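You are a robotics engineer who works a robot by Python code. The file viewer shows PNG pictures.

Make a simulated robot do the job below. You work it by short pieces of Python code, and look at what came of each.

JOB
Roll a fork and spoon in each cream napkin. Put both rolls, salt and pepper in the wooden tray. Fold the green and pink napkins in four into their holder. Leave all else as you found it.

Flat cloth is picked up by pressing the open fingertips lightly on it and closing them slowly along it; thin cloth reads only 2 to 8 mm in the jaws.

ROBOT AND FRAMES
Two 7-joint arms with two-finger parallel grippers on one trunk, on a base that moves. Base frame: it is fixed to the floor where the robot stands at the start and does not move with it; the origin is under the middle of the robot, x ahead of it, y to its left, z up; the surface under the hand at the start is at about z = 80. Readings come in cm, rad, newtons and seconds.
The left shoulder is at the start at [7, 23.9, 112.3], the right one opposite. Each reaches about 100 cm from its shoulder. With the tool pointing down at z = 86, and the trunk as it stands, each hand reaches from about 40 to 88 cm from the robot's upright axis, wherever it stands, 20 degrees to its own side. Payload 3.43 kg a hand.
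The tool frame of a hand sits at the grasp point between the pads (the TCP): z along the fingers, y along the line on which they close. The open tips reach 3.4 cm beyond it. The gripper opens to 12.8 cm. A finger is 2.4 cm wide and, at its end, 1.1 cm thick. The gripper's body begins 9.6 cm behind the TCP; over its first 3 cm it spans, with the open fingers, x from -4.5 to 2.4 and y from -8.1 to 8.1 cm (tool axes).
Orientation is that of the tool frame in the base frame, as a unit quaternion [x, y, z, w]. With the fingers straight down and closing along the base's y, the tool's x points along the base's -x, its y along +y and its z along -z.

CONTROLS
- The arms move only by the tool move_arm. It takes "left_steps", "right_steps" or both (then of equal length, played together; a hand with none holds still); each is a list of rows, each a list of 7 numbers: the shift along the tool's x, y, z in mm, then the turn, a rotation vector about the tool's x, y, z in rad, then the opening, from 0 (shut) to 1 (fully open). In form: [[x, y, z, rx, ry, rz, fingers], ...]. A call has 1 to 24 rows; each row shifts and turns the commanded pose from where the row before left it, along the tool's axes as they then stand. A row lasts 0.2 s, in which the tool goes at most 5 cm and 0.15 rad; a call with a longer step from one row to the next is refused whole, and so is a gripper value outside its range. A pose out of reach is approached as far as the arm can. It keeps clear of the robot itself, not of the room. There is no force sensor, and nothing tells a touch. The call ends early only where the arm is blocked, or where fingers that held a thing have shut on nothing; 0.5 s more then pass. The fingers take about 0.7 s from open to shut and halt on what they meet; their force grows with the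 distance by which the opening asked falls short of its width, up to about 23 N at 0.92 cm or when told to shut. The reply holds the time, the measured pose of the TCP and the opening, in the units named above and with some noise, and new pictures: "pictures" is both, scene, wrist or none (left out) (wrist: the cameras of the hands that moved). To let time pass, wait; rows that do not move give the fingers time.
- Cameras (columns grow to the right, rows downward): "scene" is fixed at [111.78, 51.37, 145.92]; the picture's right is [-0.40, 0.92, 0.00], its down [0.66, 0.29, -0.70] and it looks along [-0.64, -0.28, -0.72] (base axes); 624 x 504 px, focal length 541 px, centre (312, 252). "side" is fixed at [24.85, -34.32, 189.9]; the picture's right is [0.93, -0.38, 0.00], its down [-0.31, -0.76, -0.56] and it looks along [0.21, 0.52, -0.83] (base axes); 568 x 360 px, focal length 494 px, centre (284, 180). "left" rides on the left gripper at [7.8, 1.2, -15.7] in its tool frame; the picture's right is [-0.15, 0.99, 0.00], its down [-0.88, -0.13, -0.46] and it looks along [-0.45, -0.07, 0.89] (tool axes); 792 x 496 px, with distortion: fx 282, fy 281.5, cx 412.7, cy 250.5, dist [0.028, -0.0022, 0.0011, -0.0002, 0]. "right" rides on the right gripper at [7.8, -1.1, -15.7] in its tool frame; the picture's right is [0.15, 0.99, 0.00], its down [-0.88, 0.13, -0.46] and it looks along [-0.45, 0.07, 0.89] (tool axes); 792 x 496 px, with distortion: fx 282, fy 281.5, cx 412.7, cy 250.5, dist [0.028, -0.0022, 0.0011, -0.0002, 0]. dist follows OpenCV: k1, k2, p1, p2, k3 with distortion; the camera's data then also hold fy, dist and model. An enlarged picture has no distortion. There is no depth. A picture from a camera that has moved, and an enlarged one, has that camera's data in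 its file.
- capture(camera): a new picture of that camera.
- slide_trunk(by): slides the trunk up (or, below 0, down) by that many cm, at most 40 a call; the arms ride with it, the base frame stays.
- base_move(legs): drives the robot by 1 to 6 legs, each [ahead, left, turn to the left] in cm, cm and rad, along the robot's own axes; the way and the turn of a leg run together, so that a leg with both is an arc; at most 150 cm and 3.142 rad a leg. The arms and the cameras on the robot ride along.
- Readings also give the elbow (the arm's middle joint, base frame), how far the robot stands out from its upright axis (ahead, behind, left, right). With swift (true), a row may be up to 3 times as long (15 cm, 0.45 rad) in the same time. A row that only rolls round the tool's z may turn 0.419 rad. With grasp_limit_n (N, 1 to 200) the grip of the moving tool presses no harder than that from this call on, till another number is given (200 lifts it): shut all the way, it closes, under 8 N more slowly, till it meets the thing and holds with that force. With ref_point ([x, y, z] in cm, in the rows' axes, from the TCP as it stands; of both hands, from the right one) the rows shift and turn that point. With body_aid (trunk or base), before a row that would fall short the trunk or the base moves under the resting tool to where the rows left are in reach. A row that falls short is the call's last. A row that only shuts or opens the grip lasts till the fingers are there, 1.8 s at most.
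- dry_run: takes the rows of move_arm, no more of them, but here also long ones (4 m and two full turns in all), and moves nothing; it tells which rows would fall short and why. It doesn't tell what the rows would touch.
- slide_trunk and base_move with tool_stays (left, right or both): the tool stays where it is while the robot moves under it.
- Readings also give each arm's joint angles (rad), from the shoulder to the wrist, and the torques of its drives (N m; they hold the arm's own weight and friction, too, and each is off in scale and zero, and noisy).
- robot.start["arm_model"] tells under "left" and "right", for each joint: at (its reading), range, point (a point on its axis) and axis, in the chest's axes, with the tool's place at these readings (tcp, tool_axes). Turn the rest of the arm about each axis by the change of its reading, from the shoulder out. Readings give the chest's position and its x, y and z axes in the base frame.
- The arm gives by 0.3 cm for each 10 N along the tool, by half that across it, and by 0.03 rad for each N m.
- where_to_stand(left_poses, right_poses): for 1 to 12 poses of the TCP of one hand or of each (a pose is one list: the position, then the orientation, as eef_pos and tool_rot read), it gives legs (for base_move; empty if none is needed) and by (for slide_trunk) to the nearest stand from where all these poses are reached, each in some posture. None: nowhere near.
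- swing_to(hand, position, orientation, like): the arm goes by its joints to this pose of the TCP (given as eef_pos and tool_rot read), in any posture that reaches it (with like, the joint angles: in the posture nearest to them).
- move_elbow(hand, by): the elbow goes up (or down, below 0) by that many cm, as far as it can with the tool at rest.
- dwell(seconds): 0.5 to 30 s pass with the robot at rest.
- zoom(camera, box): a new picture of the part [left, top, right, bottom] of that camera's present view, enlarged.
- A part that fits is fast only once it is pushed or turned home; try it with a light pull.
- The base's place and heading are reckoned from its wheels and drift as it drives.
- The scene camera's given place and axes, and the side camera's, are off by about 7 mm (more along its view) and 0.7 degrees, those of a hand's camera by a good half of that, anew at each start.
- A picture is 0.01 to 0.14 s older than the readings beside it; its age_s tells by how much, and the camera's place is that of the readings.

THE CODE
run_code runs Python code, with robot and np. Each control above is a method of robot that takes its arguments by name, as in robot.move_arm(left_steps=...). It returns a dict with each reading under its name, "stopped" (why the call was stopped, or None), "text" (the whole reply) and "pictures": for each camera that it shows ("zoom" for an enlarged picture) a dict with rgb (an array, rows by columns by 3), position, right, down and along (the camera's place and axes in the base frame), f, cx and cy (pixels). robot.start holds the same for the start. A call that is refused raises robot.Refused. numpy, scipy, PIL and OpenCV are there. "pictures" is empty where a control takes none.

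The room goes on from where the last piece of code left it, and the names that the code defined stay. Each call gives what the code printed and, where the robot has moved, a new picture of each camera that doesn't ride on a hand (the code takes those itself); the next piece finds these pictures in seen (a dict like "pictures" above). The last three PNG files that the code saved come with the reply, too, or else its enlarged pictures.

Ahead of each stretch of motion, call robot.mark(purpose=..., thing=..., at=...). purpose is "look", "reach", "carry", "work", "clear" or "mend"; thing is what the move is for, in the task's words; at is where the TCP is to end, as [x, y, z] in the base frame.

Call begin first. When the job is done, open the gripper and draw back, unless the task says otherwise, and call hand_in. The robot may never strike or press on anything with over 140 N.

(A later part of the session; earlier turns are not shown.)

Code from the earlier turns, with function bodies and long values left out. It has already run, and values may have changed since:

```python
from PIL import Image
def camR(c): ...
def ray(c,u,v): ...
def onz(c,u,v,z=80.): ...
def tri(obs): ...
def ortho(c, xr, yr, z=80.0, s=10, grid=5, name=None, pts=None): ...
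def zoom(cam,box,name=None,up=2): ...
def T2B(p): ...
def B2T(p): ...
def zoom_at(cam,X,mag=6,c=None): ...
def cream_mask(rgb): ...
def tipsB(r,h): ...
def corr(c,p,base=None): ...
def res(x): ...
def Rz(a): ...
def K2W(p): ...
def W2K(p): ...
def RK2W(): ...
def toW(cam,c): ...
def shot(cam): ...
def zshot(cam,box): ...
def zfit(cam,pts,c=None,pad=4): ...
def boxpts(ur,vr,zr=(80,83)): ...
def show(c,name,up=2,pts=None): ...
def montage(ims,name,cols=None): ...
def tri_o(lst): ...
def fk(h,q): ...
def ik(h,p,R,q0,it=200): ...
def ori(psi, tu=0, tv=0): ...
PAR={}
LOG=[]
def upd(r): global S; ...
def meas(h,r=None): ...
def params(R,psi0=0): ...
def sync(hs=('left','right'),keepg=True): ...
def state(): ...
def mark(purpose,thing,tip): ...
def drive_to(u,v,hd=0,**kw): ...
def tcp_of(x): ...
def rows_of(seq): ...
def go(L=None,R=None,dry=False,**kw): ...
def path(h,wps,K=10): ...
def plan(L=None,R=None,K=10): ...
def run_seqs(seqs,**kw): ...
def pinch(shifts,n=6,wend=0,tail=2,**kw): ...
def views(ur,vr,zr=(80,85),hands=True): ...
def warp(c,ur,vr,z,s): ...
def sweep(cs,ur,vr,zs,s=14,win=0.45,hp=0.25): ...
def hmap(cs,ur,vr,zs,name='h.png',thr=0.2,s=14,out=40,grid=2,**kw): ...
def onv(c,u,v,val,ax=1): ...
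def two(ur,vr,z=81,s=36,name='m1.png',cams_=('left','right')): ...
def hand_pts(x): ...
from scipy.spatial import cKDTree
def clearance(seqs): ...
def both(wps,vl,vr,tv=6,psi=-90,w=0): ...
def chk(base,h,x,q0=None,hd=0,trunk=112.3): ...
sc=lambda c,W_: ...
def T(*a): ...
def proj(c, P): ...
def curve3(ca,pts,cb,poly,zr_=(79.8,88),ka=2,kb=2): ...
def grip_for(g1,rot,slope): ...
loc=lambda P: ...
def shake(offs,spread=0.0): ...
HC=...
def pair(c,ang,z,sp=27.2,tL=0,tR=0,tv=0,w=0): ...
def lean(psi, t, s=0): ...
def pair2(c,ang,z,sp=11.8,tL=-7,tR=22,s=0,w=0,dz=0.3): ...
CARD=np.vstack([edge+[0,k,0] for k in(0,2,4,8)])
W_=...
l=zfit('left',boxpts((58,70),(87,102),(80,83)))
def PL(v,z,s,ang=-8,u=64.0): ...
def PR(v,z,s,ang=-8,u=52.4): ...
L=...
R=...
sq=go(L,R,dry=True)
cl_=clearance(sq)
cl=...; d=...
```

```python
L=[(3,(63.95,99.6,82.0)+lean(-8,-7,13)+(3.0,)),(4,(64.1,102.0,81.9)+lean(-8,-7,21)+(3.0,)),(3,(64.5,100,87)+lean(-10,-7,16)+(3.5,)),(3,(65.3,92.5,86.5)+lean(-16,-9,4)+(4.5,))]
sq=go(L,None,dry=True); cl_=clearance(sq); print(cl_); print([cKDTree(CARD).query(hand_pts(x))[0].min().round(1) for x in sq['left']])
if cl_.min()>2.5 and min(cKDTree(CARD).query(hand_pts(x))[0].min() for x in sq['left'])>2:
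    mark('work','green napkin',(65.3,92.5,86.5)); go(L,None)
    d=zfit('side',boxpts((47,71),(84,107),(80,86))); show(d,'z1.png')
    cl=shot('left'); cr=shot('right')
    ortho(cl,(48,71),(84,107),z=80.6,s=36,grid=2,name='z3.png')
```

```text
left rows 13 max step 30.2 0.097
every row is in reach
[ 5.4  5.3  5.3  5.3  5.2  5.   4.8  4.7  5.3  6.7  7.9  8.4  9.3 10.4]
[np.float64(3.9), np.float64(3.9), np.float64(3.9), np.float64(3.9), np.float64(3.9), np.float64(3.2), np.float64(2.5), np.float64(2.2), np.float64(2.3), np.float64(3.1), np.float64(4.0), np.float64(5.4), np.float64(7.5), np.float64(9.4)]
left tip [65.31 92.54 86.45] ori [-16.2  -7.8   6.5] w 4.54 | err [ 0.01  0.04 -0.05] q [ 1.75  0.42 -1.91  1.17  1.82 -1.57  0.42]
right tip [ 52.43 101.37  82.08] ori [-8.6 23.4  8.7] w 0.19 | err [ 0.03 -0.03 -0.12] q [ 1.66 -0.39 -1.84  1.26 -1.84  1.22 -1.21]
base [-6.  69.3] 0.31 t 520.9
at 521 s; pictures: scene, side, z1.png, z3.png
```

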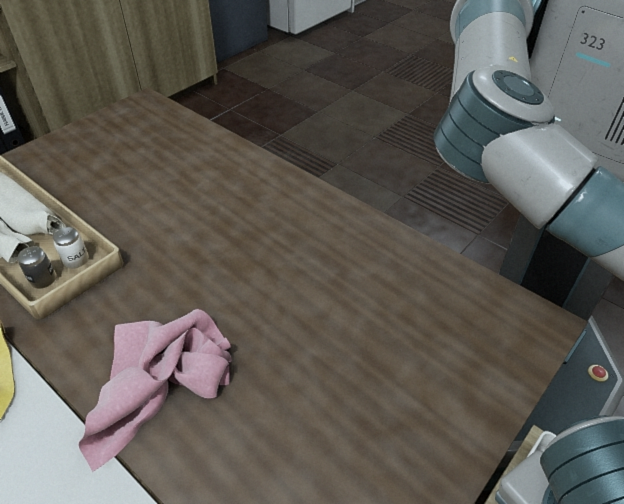

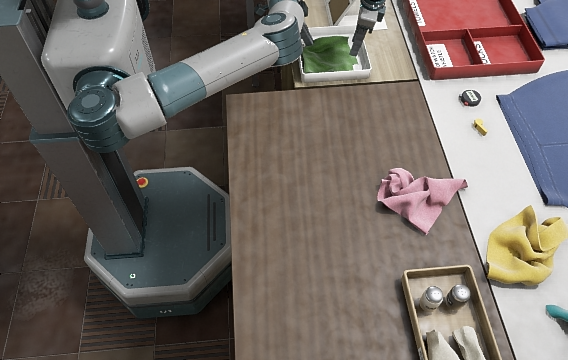

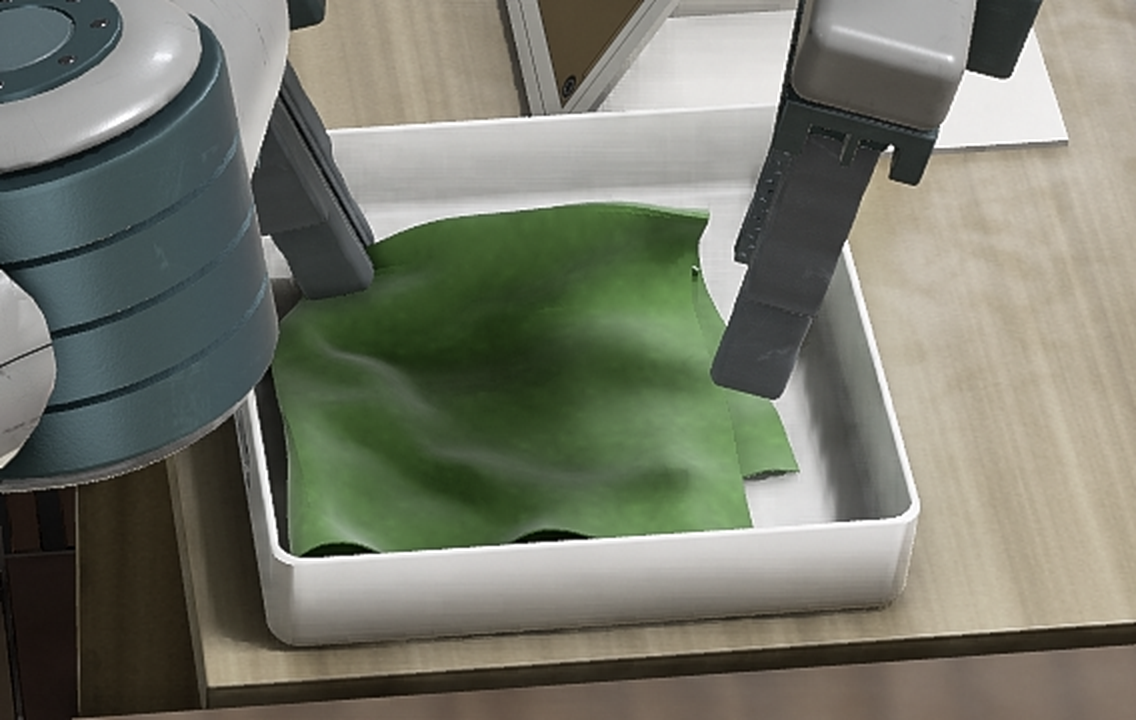

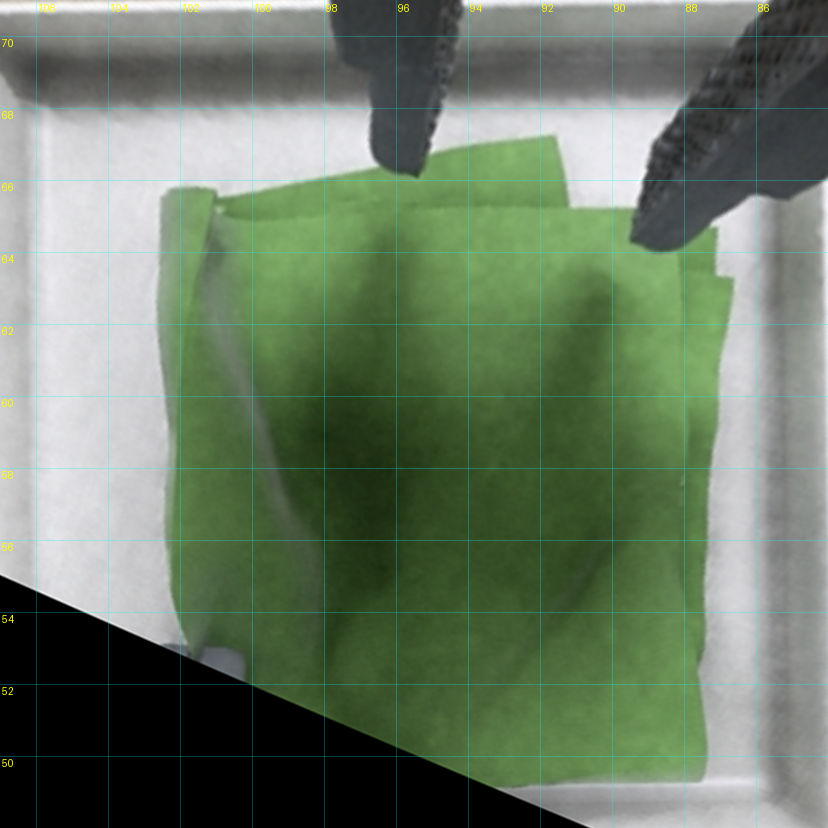

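```python
oL=lean(-12,-20)
mark('work','green napkin',(64.9,89.5,80.9))
go([(3,(65.8,93.2,83)+oL+(0.6,)),(3,(65.75,93.25,80.95)+oL+(0.6,))],None)
for k in range(5):
    e=meas('left')[0][2]-PAR['left'][2]
    if e>0.04: break
    go([(1,(None,None,PAR['left'][2]-0.1))],None)
l=zfit('left',boxpts((60,70),(86,98),(80,82))); show(l,'z2.png',1.3)
d=zfit('side',boxpts((60,70),(86,100),(80,83))); show(d,'z1.png')
```

```text
left tip [65.73 93.28 80.97] ori [-13.  -19.6   4.1] w 0.62 | err [-0.02  0.03  0.02] q [ 1.76  0.18 -2.48  0.76  2.43 -1.52  0.09]
right tip [ 52.44 101.38  82.09] ori [-8.6 23.4  8.7] w 0.19 | err [ 0.04 -0.02 -0.11] q [ 1.66 -0.39 -1.84  1.25 -1.84  1.22 -1.21]
base [-6.  69.3] 0.31 t 524.1
left tip [65.74 93.25 80.96] ori [-12.9 -19.7   4.2] w 0.62 | err [-0.01 -0.    0.11] q [ 1.76  0.18 -2.48  0.76  2.43 -1.52  0.09]
right tip [ 52.42 101.37  82.09] ori [-8.6 23.4  8.7] w 0.19 | err [ 0.02 -0.03 -0.11] q [ 1.66 -0.39 -1.84  1.25 -1.84  1.22 -1.21]
base [-6.  69.3] 0.31 t 524.6
at 525 s; pictures: scene, side, z2.png, z1.png
```

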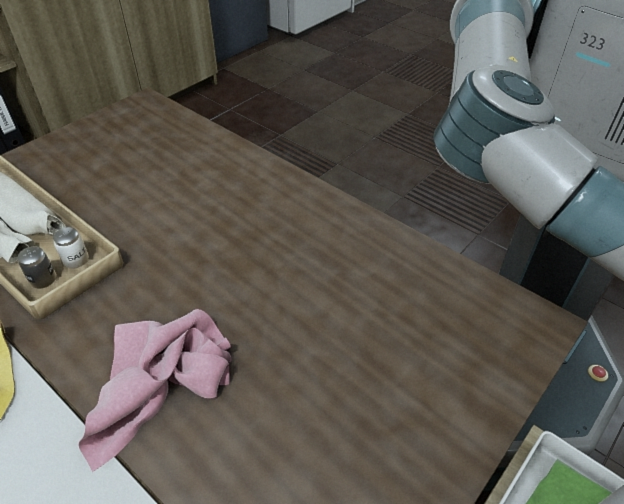

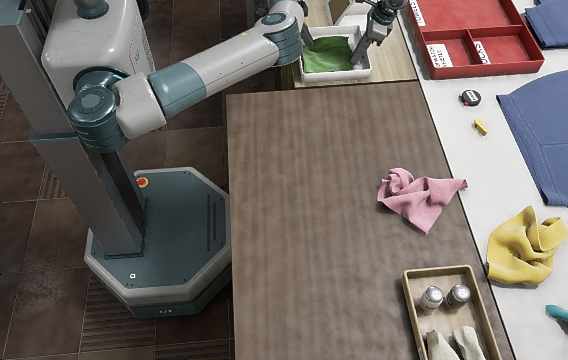

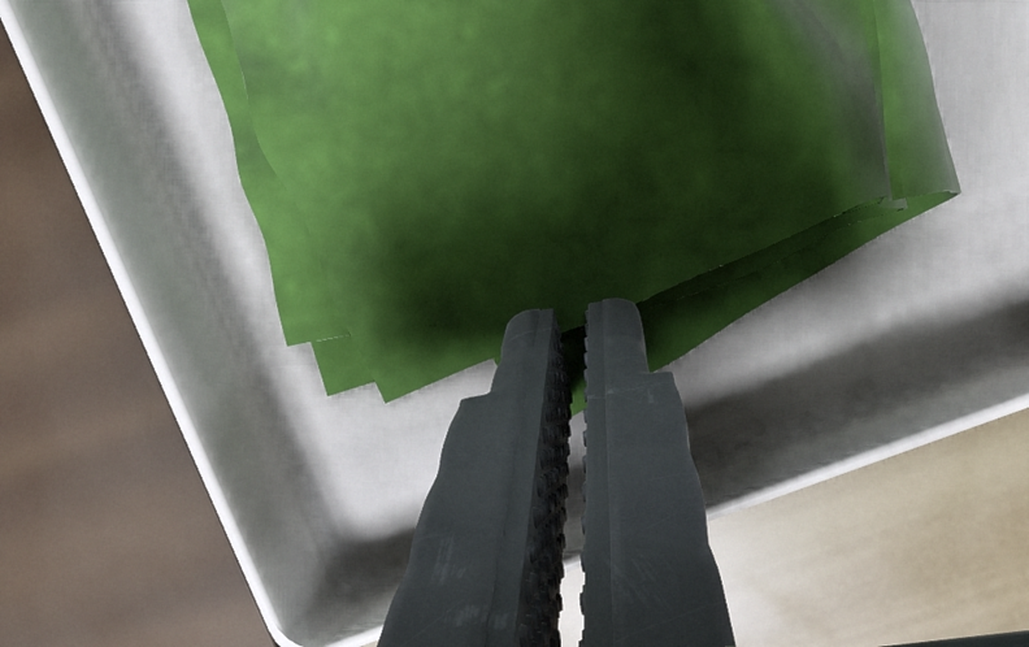

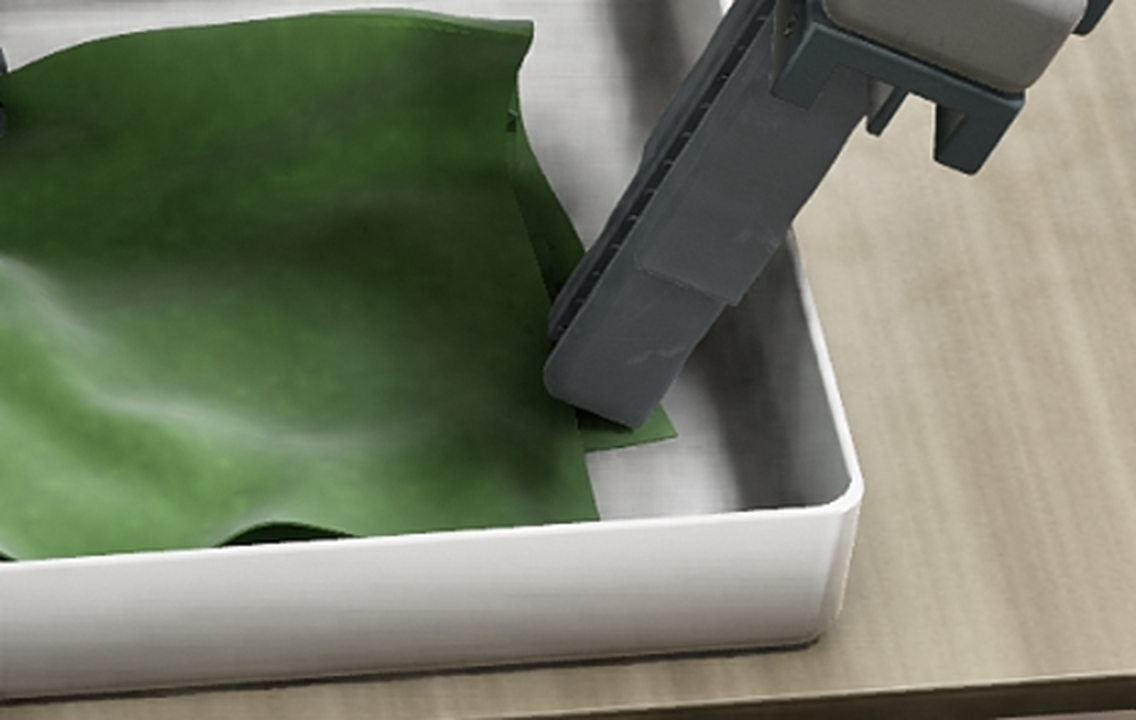

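```python
go([(6,(65.1,90.0,80.87)+oL+(0.6,)),(1,()),(3,(65.3,90.0,85.5)+lean(-12,-12)+(0.6,))],None)
d=zfit('side',boxpts((47,71),(84,107),(80,86))); show(d,'z1.png',pts=np.array([h[0] for h in HC]))
cl=shot('left'); ortho(cl,(48,71),(84,107),z=80.6,s=36,grid=2,name='z3.png')
```

```text
left tip [65.26 90.   85.49] ori [-12.6 -11.6   2.5] w 0.62 | err [-0.04 -0.   -0.01] q [ 1.88  0.28 -2.31  1.07  2.25 -1.39  0.32]
right tip [ 52.46 101.36  82.07] ori [-8.5 23.2  8.8] w 0.19 | err [ 0.06 -0.04 -0.13] q [ 1.66 -0.39 -1.84  1.25 -1.84  1.22 -1.21]
base [-6.  69.3] 0.31 t 527.4
at 527 s; pictures: scene, side, z1.png, z3.png
```

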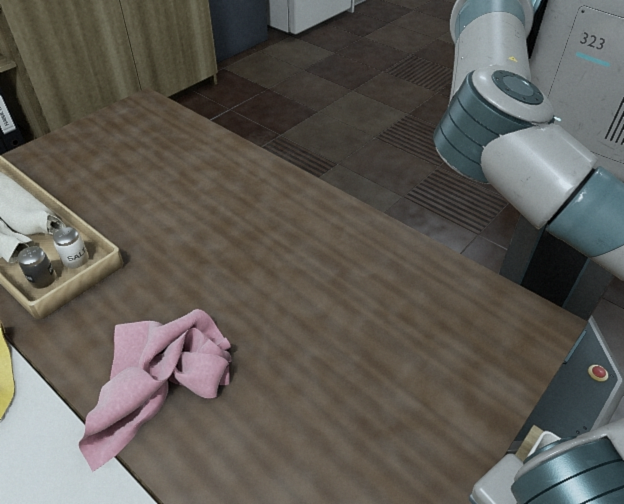

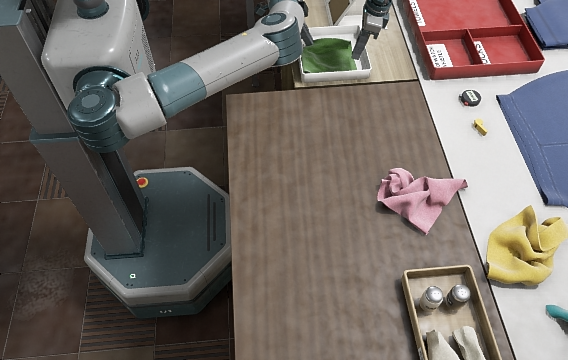

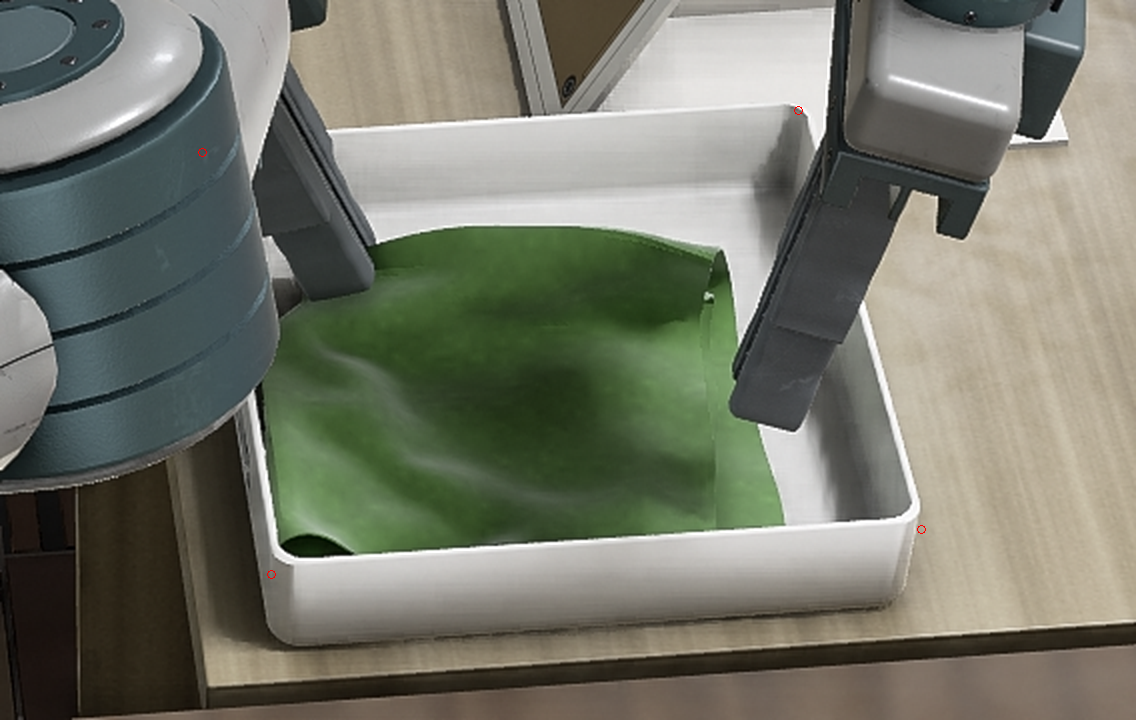

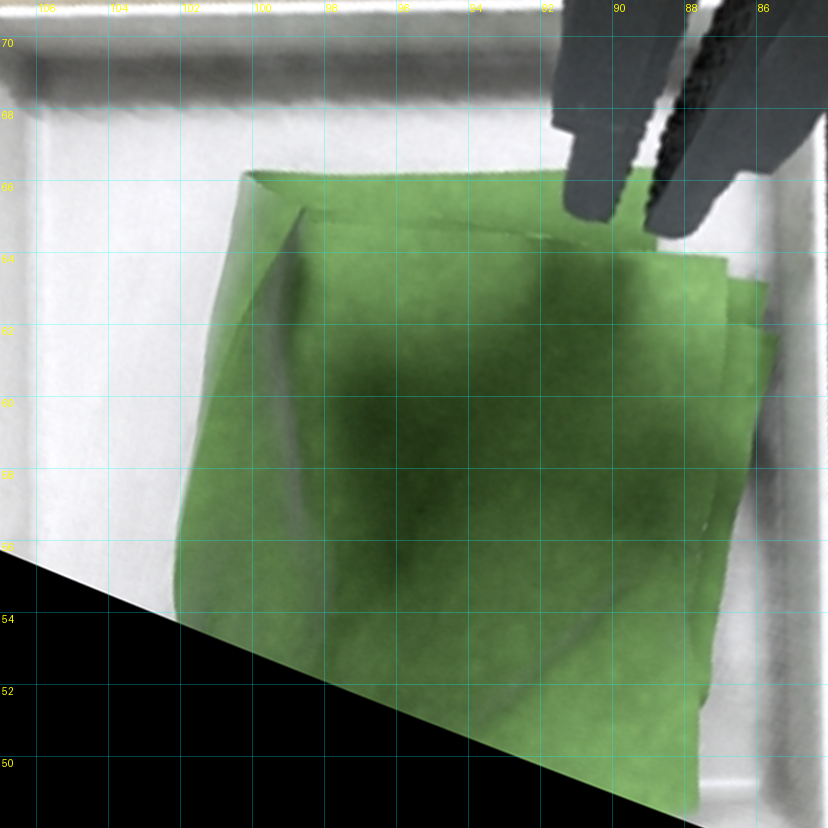

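```python
mark('work','green napkin',(63.4,90,80.9))
go([(2,(65.15,90.4,82.2)+oL+(0.6,)),(2,(65.1,90.4,80.87)+oL+(0.6,)),(4,(63.4,90.2,80.87)+oL+(0.6,)),(1,())],None)
mark('clear','green napkin',(53,99,90))
L=[(3,()),(3,(63.8,90,86.5)+lean(-12,-12)+(0.6,)),(3,(63,85,93)+lean(-8,-6)+(2.0,))]
R=[(3,(52.7,101.9,82.2)+lean(-8,22,12)+(2.4,)),(3,(52.5,101.5,87)+lean(-8,22,12)+(2.6,)),(3,(50.5,93,93)+lean(-8,20,8)+(3.0,))]
sq=go(L,R,dry=True); cl_=clearance(sq); print(cl_)
if cl_.min()>2.5:
    go(L,R)
    d=zfit('side',boxpts((47,71),(84,107),(80,86))); show(d,'z1.png',pts=np.array([h[0] for h in HC]))
    l=zfit('left',boxpts((47,71),(84,107),(80,84))); r=zfit('right',boxpts((47,71),(84,107),(80,84)))
    montage([ortho(c,(47,71),(84,107),z=80.7,s=30,grid=2) for c in(l,r)],'z3.png')
```

```text
left tip [63.39 90.22 80.95] ori [-12.9 -19.3   4.2] w 0.62 | err [-0.01  0.02  0.08] q [ 1.78  0.22 -2.35  0.94  2.31 -1.48  0.25]
right tip [ 52.41 101.37  82.07] ori [-8.6 23.4  8.7] w 0.19 | err [ 0.01 -0.03 -0.13] q [ 1.66 -0.39 -1.84  1.25 -1.84  1.22 -1.21]
base [-6.  69.3] 0.31 t 529.8
left rows 10 max step 29.6 0.055
right rows 10 max step 40.9 0.034
every row is in reach
[10.9 10.8 10.7 10.7 10.6  9.9  9.1  8.4  7.6  6.9  6.1]
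left tip [62.92 85.   92.95] ori [-8.  -5.9  0.7] w 1.96 | err [-0.08 -0.   -0.05] q [ 1.98  0.35 -2.12  1.29  2.13 -1.4   0.61]
right tip [50.53 92.93 93.01] ori [-8.7 21.   4.9] w 2.87 | err [ 0.03 -0.07  0.01] q [ 1.84 -0.2  -1.7   1.52 -1.68  1.38 -1.22]
base [-6.  69.3] 0.31 t 533.2
at 533 s; pictures: scene, side, z1.png, z3.png
```

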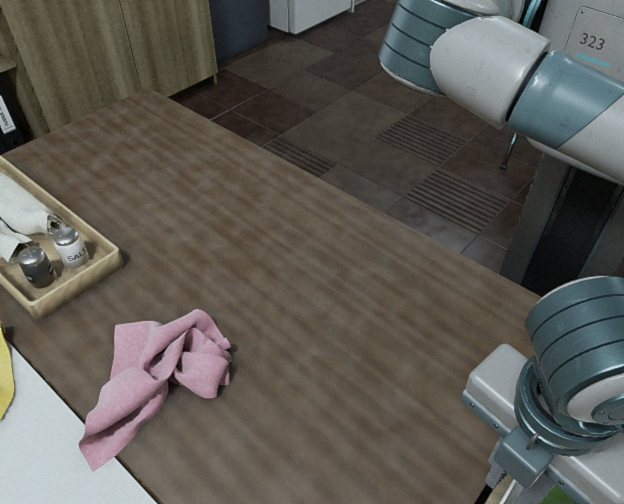

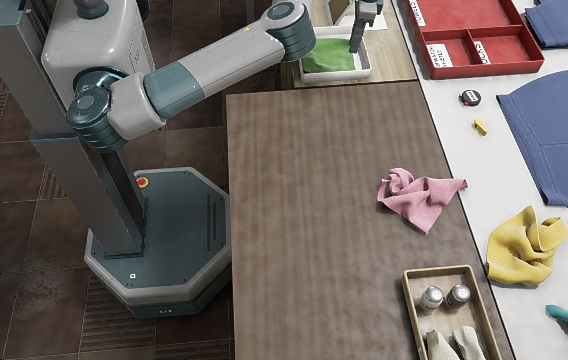

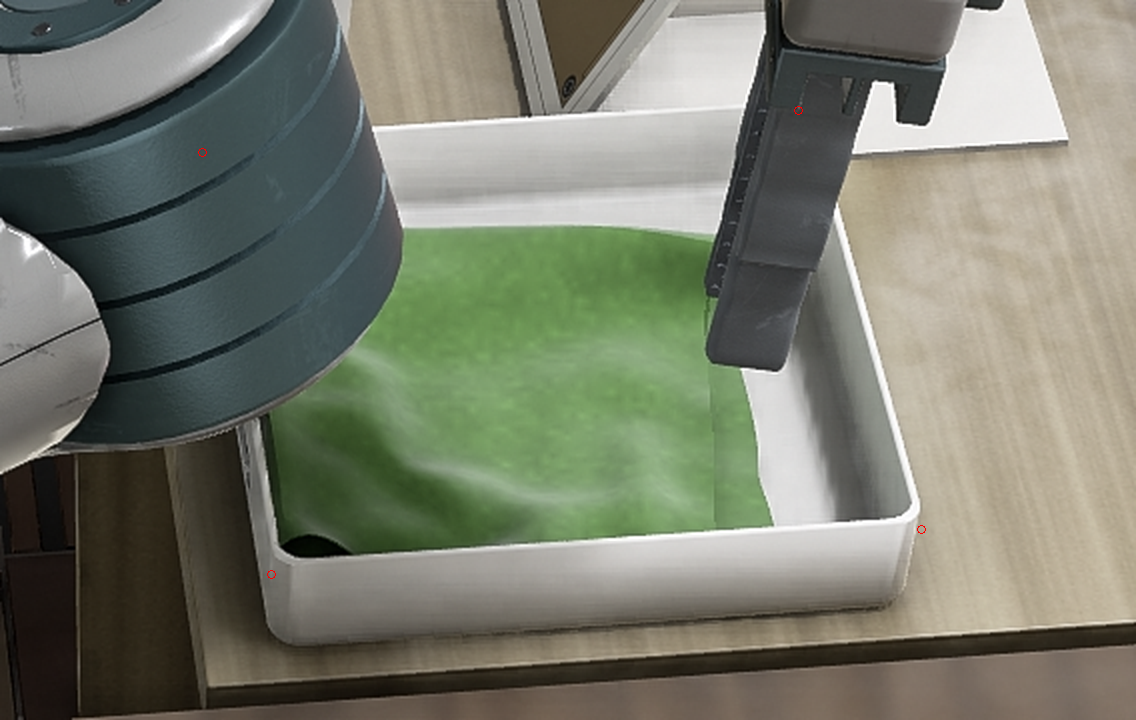

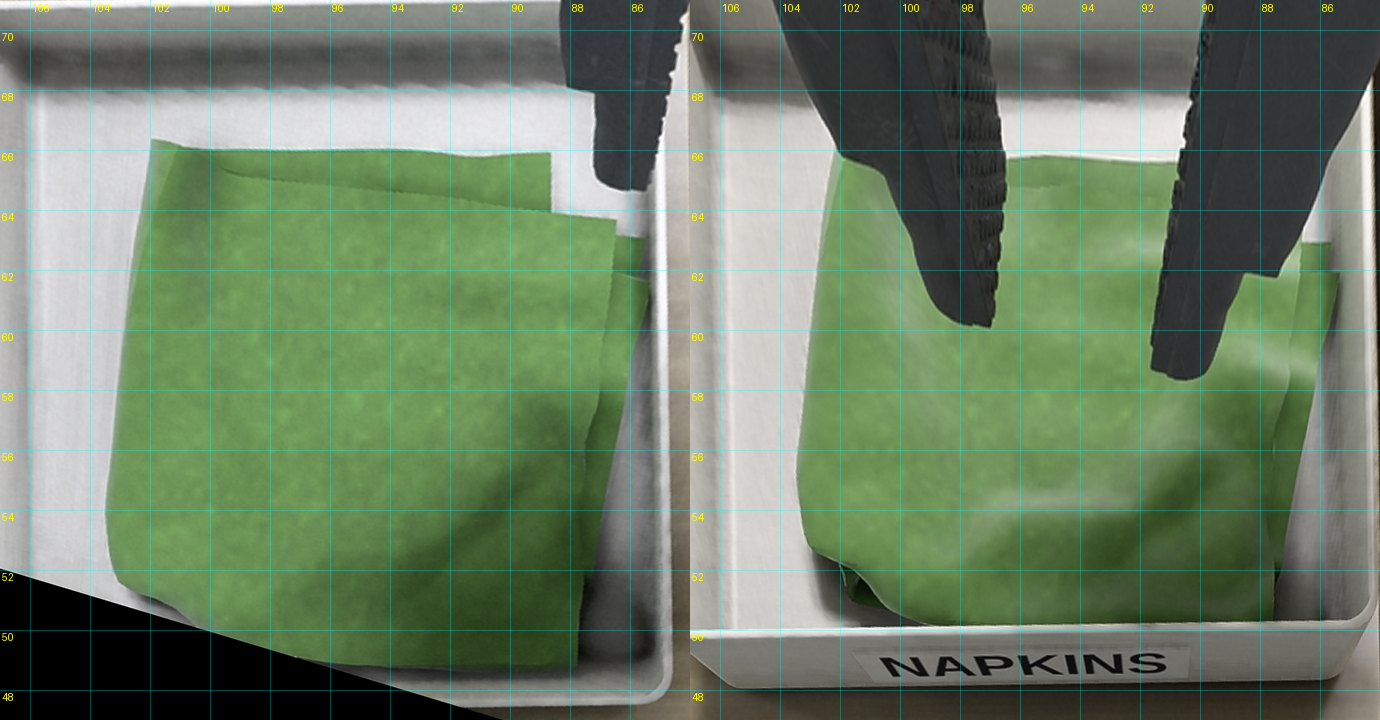

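```python
a=zfit('scene',boxpts((62,90),(27,50),(80,85))); show(a,'z1.png')
d=zfit('side',boxpts((62,90),(27,50),(80,85))); show(d,'z2.png')
montage([ortho(c,(60,92),(25,52),z=81,s=26,grid=2) for c in(a,d)],'z3.png')
PA,PD=a,d
```

```text
at 533 s; pictures: z1.png, z2.png, z3.png
```

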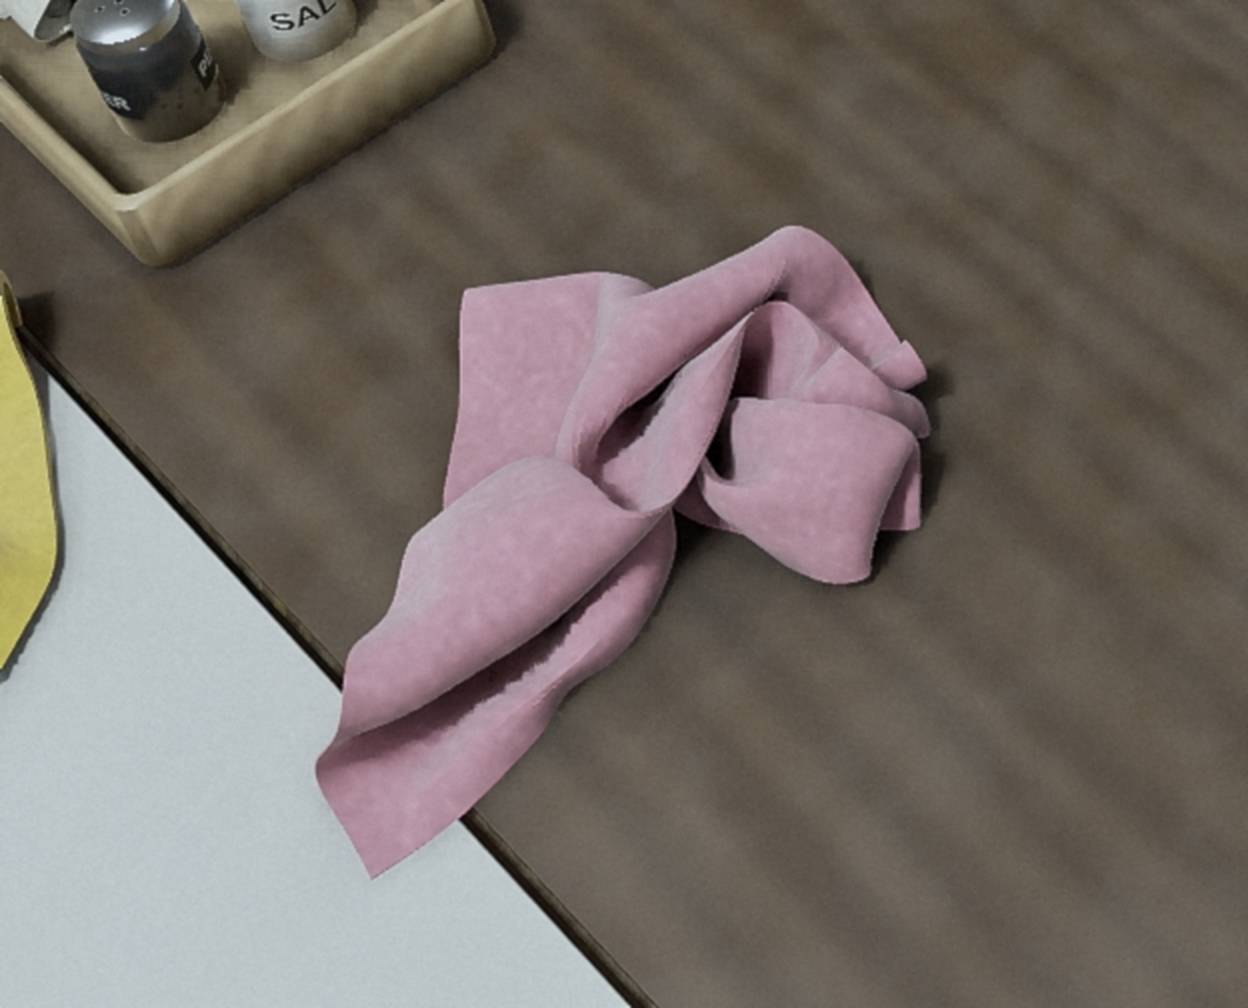

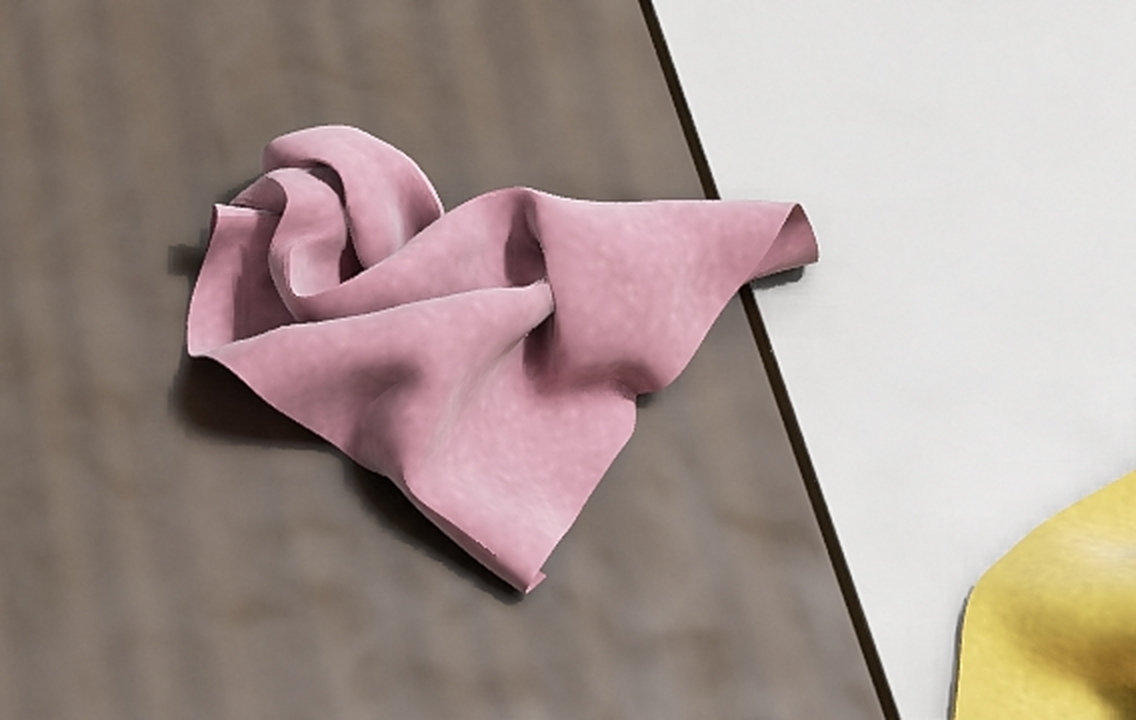

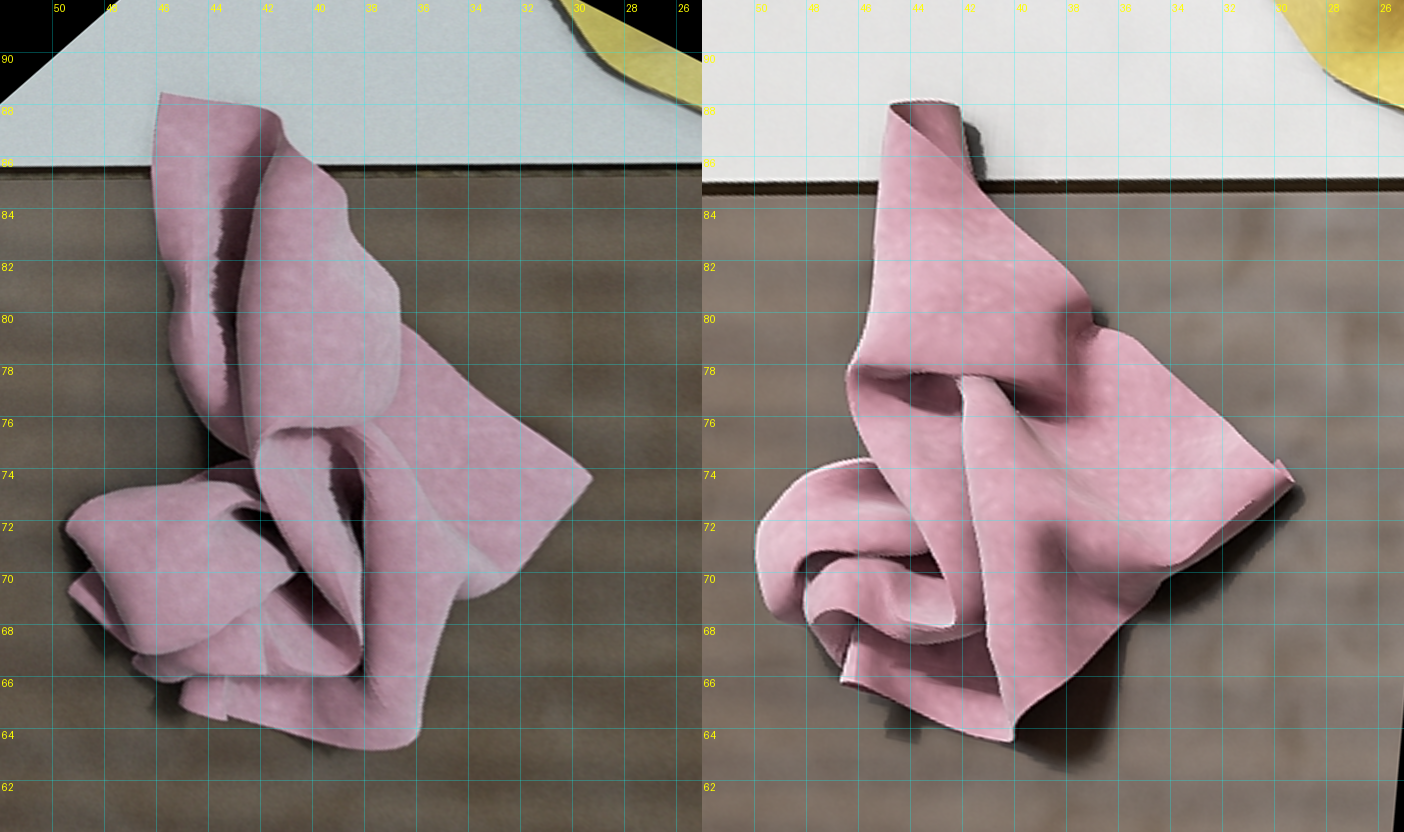

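```python
bs=np.array([K2W([x['robot x, y, heading'][0],x['robot x, y, heading'][1],0])[:2] for x in LOG if 'robot x, y, heading' in x]); print(np.unique(bs.round(0),axis=0))
print('P1',T((PA,372,877),(PD,797,203))); print('curl',T((PA,317,768),(PD,818,260)))
print('P2',T((PA,464,291),(PD,527,592)))
print('P3',T((PA,905,340),(PD,216,206)),T((PA,926,378),(PD,216,206)))
poly=[(797,203),(760,265),(735,297),(700,345),(665,387),(637,395),(633,430),(590,495),(545,572)]
print('P1-P2 edge'); e=curve3(PA,[(340,720),(347,660),(385,610),(410,540),(445,505),(460,400)],PD,poly,(79.8,88))
poly=[(797,203),(700,201),(600,199),(560,196),(525,187)]
print('overhang'); e=curve3(PA,[(345,738),(420,705),(520,645),(600,580),(665,510)],PD,poly,(79.8,88))
poly=[(216,206),(205,250),(190,310),(189,352),(220,362),(280,412),(345,452),(400,485),(450,535),(527,592)]
print('P2-P3 edge'); e=curve3(PA,[(895,332),(860,285),(825,240),(795,226),(740,252),(655,290),(600,272),(520,283)],PD,poly,(79.8,88))
```

```text
[[-15.  -5.]
 [-15.  61.]
 [-14.  48.]
 [-14.  54.]
 [ -6.  69.]
 [ -2.  54.]
 [ -0.  -5.]
 [  1.   3.]]
P1 (array([88.34, 45.33, 80.22]), array([0.04, 0.04]))
curl (array([87.64, 41.84, 81.6 ]), array([0., 0.]))
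P2 (array([73.61, 29.27, 80.98]), array([0.09, 0.09]))
P3 (array([65.19, 44.88, 83.52]), array([0.16, 0.16])) (array([65.43, 45.8 , 82.24]), array([0., 0.]))
P1-P2 edge
(340, 720) [86.48 42.71 84.25] 4.9
(347, 660) [85.28 41.48 84.75] 0.0
(385, 610) [83.31 39.54 82.75] 0.2
(410, 540) [81.21 37.5  82.1 ] 0.2
(445, 505) [79.34 35.96 80.3 ] 0.0
(460, 400) [76.44 32.61 80.2 ] 0.1
overhang
(345, 738) [86.67 43.01 83.75] 3.5
(420, 705) [84.5  43.56 83.35] 0.1
(520, 645) [81.22 44.09 83.15] 0.3
(600, 580) [78.2  44.32 83.45] 0.7
(665, 510) [75.48 44.52 84.55] 26.3
P2-P3 edge
(895, 332) [64.05 42.33 80.35] 0.2
(860, 285) [63.73 40.15 81.  ] 0.8
(825, 240) [63.91 38.73 82.7 ] 0.8
(795, 226) [64.42 37.74 83.2 ] 0.3
(740, 252) [66.18 36.46 82.25] 0.3
(655, 290) [69.02 34.71 81.2 ] 0.0
(600, 272) [70.07 32.99 81.85] 0.4
(520, 283) [72.15 30.65 81.2 ] 0.3
at 533 s; pictures: none, as the robot has not moved
```

```python
eA=np.array([0.655,0.756]); eB=np.array([-0.756,0.655]); P2=np.array([73.6,29.3]); cR=P2+3.1*eA+3.0*eB; print(cR)
chk((0,44),'right',(cR[0],cR[1],80,-131,0,0,3.4))
R=[(6,(47,68,95,-35,8,2,3.4)),(5,(55,59,93,-85,2,0,3.4)),(6,(64,58.5,91,-131,0,0,3.4))]
L=[(6,(62,85,95,0,-2,0,3.4)),(11,(56,85,96,35,0,0,3.4))]
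sq=go(L,R,dry=True); cl_=clearance(sq); print(cl_)
if cl_.min()>2.5:
    mark('reach','pink napkin',(cR[0],cR[1],80.1)); go(L,R)
    drive_to(0,44); state()
    r=zfit('right',boxpts((64,82),(27,42),(80,83))); show(r,'z1.png')
    a=zfit('scene',boxpts((62,90),(27,50),(80,85)))
    montage([ortho(c,(64,84),(25,43),z=80.3,s=36,grid=2) for c in(r,PA)],'z3.png')
```

```text
[73.3625 33.6086]
(0, 44) right (np.float64(73.3625), np.float64(33.6086), 80, -131, 0, 0, 3.4) [ 1.58  0.29 -1.76  1.14 -1.48  1.41 -0.01] err 0.0 0.0 elbow [ 49.  11. 112.]
left rows 19 max step 7.6 0.074
right rows 19 max step 45.3 0.138
every row is in reach
[ 6.1  5.6  5.   4.7  4.2  5.7  7.7  8.8 10.2  9.9  9.5  9.2  8.5  7.2
  7.1  6.9  6.9  8.4 10.4 11.4]
left tip [55.92 84.91 95.99] ori [35.1 -0.1 -0.1] w 3.36 | err [-0.08 -0.09 -0.01] q [ 2.17  0.46 -2.18  1.69  2.09 -1.23  1.58]
right tip [64.08 58.35 91.08] ori [-1.309e+02 -1.000e-01 -1.000e-01] w 3.47 | err [ 0.08 -0.15  0.08] q [ 1.8   0.37 -1.81  1.36 -1.33  1.47  0.1 ]
base [-6.  69.3] 0.31 t 537.5
leg [ 5.9690e+00 -2.5302e+01 -5.0000e-03]
left tip [62.1  58.78 96.  ] ori [35.  -0.1 -0.1] w 3.36 | err [0. 0. 0.] q [ 2.17  0.46 -2.18  1.69  2.09 -1.23  1.58]
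right tip [70.13 32.22 91.06] ori [-1.311e+02 -1.000e-01 -1.000e-01] w 3.47 | err [0. 0. 0.] q [ 1.8   0.37 -1.81  1.36 -1.33  1.47  0.1 ]
base [-0.  43.3] 0.08 t 539.8
at 540 s; pictures: scene, side, z1.png, z3.png
```

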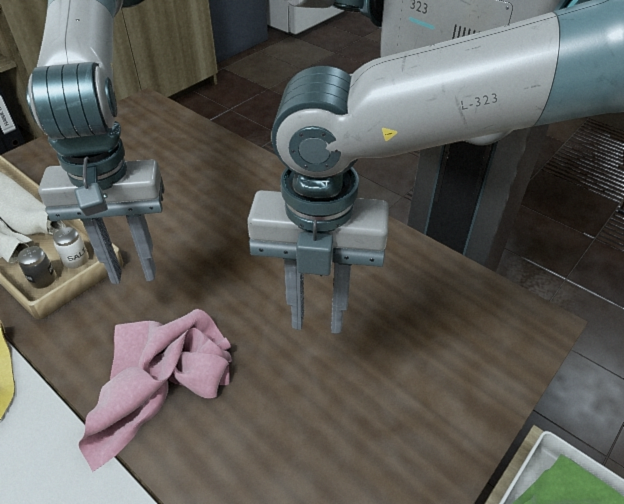

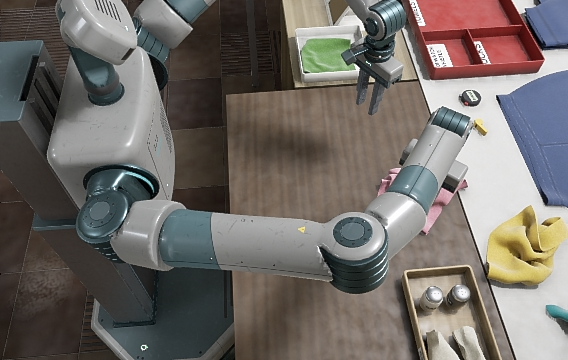

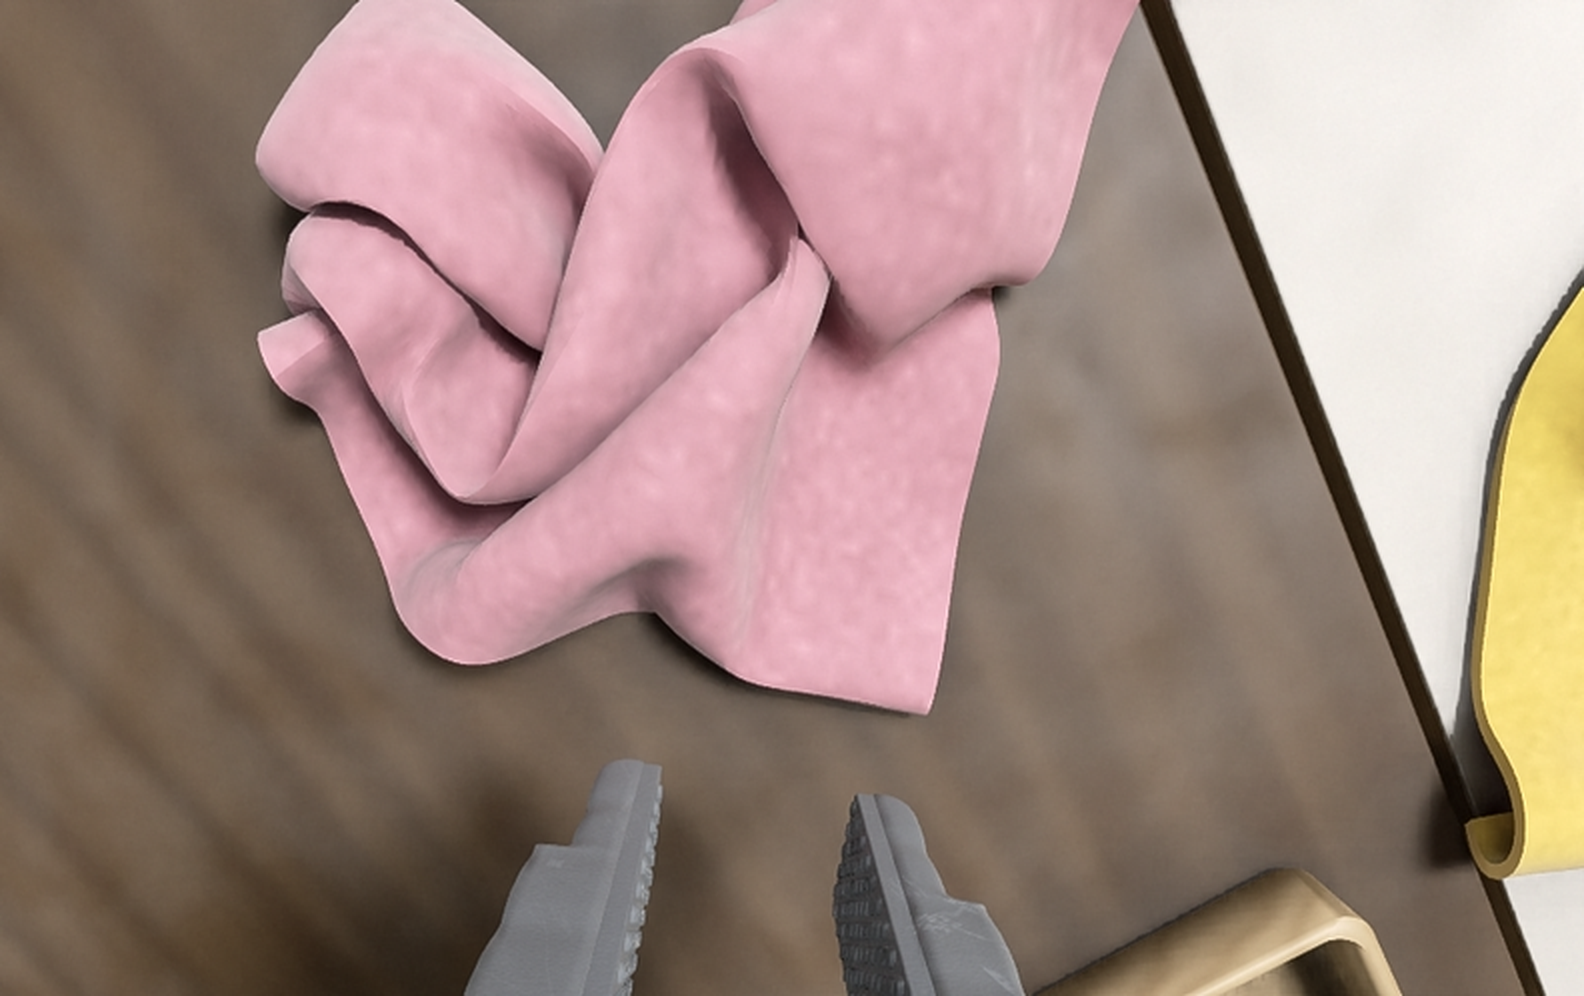

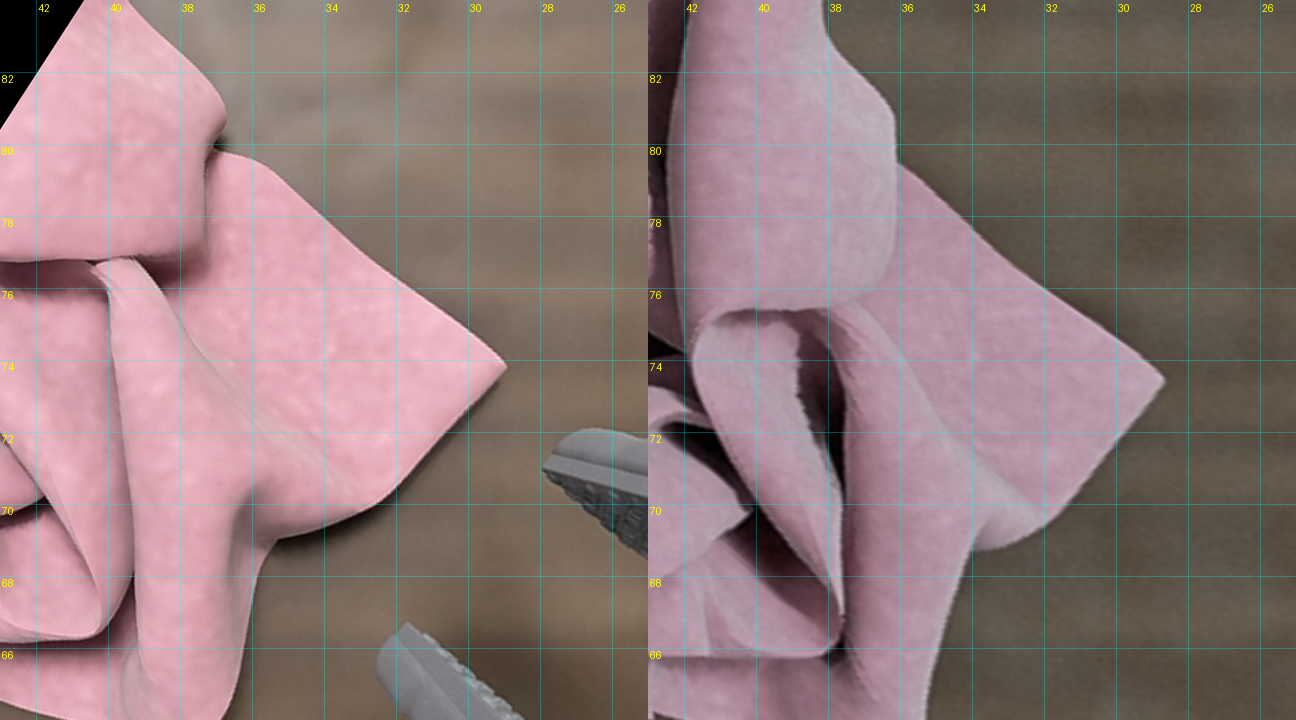

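```python
PAR['right'][6]=3.4; PAR['left'][6]=3.4
cR=np.array([73.7,29.2])+3.0*eA+2.65*eB
go(None,[(4,(cR[0],cR[1],83,-131,0,0,3.0)),(3,(cR[0],cR[1],80.0,-131,0,0,3.0))])
pinch({'right':1.25*eB},grasp_limit_n=15)
p=PAR['right']
mark('work','pink napkin',(52,21,84))
go(None,[(4,(p[0]-2,p[1]-2.5,83.5,-133,0,0,0))])
r=zfit('right',boxpts((62,82),(25,44),(80,84))); show(r,'z1.png',1.5)
a=zfit('scene',boxpts((62,90),(25,50),(80,85))); show(a,'z2.png')
```

```text
left tip [62.03 58.89 96.02] ori [35.  -0.1 -0.2] w 3.36 | err [-0.06  0.11  0.02] q [ 2.17  0.46 -2.18  1.69  2.09 -1.23  1.58]
right tip [73.64 33.3  80.15] ori [-1.311e+02  2.000e-01  1.000e-01] w 2.96 | err [-0.02  0.1   0.15] q [ 1.63  0.29 -1.84  1.18 -1.42  1.35  0.01]
base [-0.  43.3] 0.08 t 541.8
left tip [62.05 58.89 96.02] ori [35.  -0.1 -0.1] w 3.36 | err [-0.05  0.11  0.02] q [ 2.17  0.46 -2.18  1.69  2.09 -1.23  1.58]
right tip [72.74 34.12 80.15] ori [-1.309e+02  1.000e-01 -2.000e-01] w 0.18 | err [0.02 0.1  0.15] q [ 1.64  0.29 -1.85  1.22 -1.42  1.35  0.05]
base [-0.  43.3] 0.08 t 544.8
left tip [62.06 58.88 96.01] ori [35.  -0.1 -0.1] w 3.36 | err [-0.04  0.1   0.01] q [ 2.17  0.46 -2.18  1.69  2.09 -1.23  1.58]
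right tip [70.69 31.75 83.41] ori [-133.     0.3   -0.2] w 0.18 | err [-0.03  0.23 -0.09] q [ 1.7   0.38 -1.84  1.35 -1.42  1.38  0.13]
base [-0.  43.3] 0.08 t 546.9
at 547 s; pictures: scene, side, z1.png, z2.png
```

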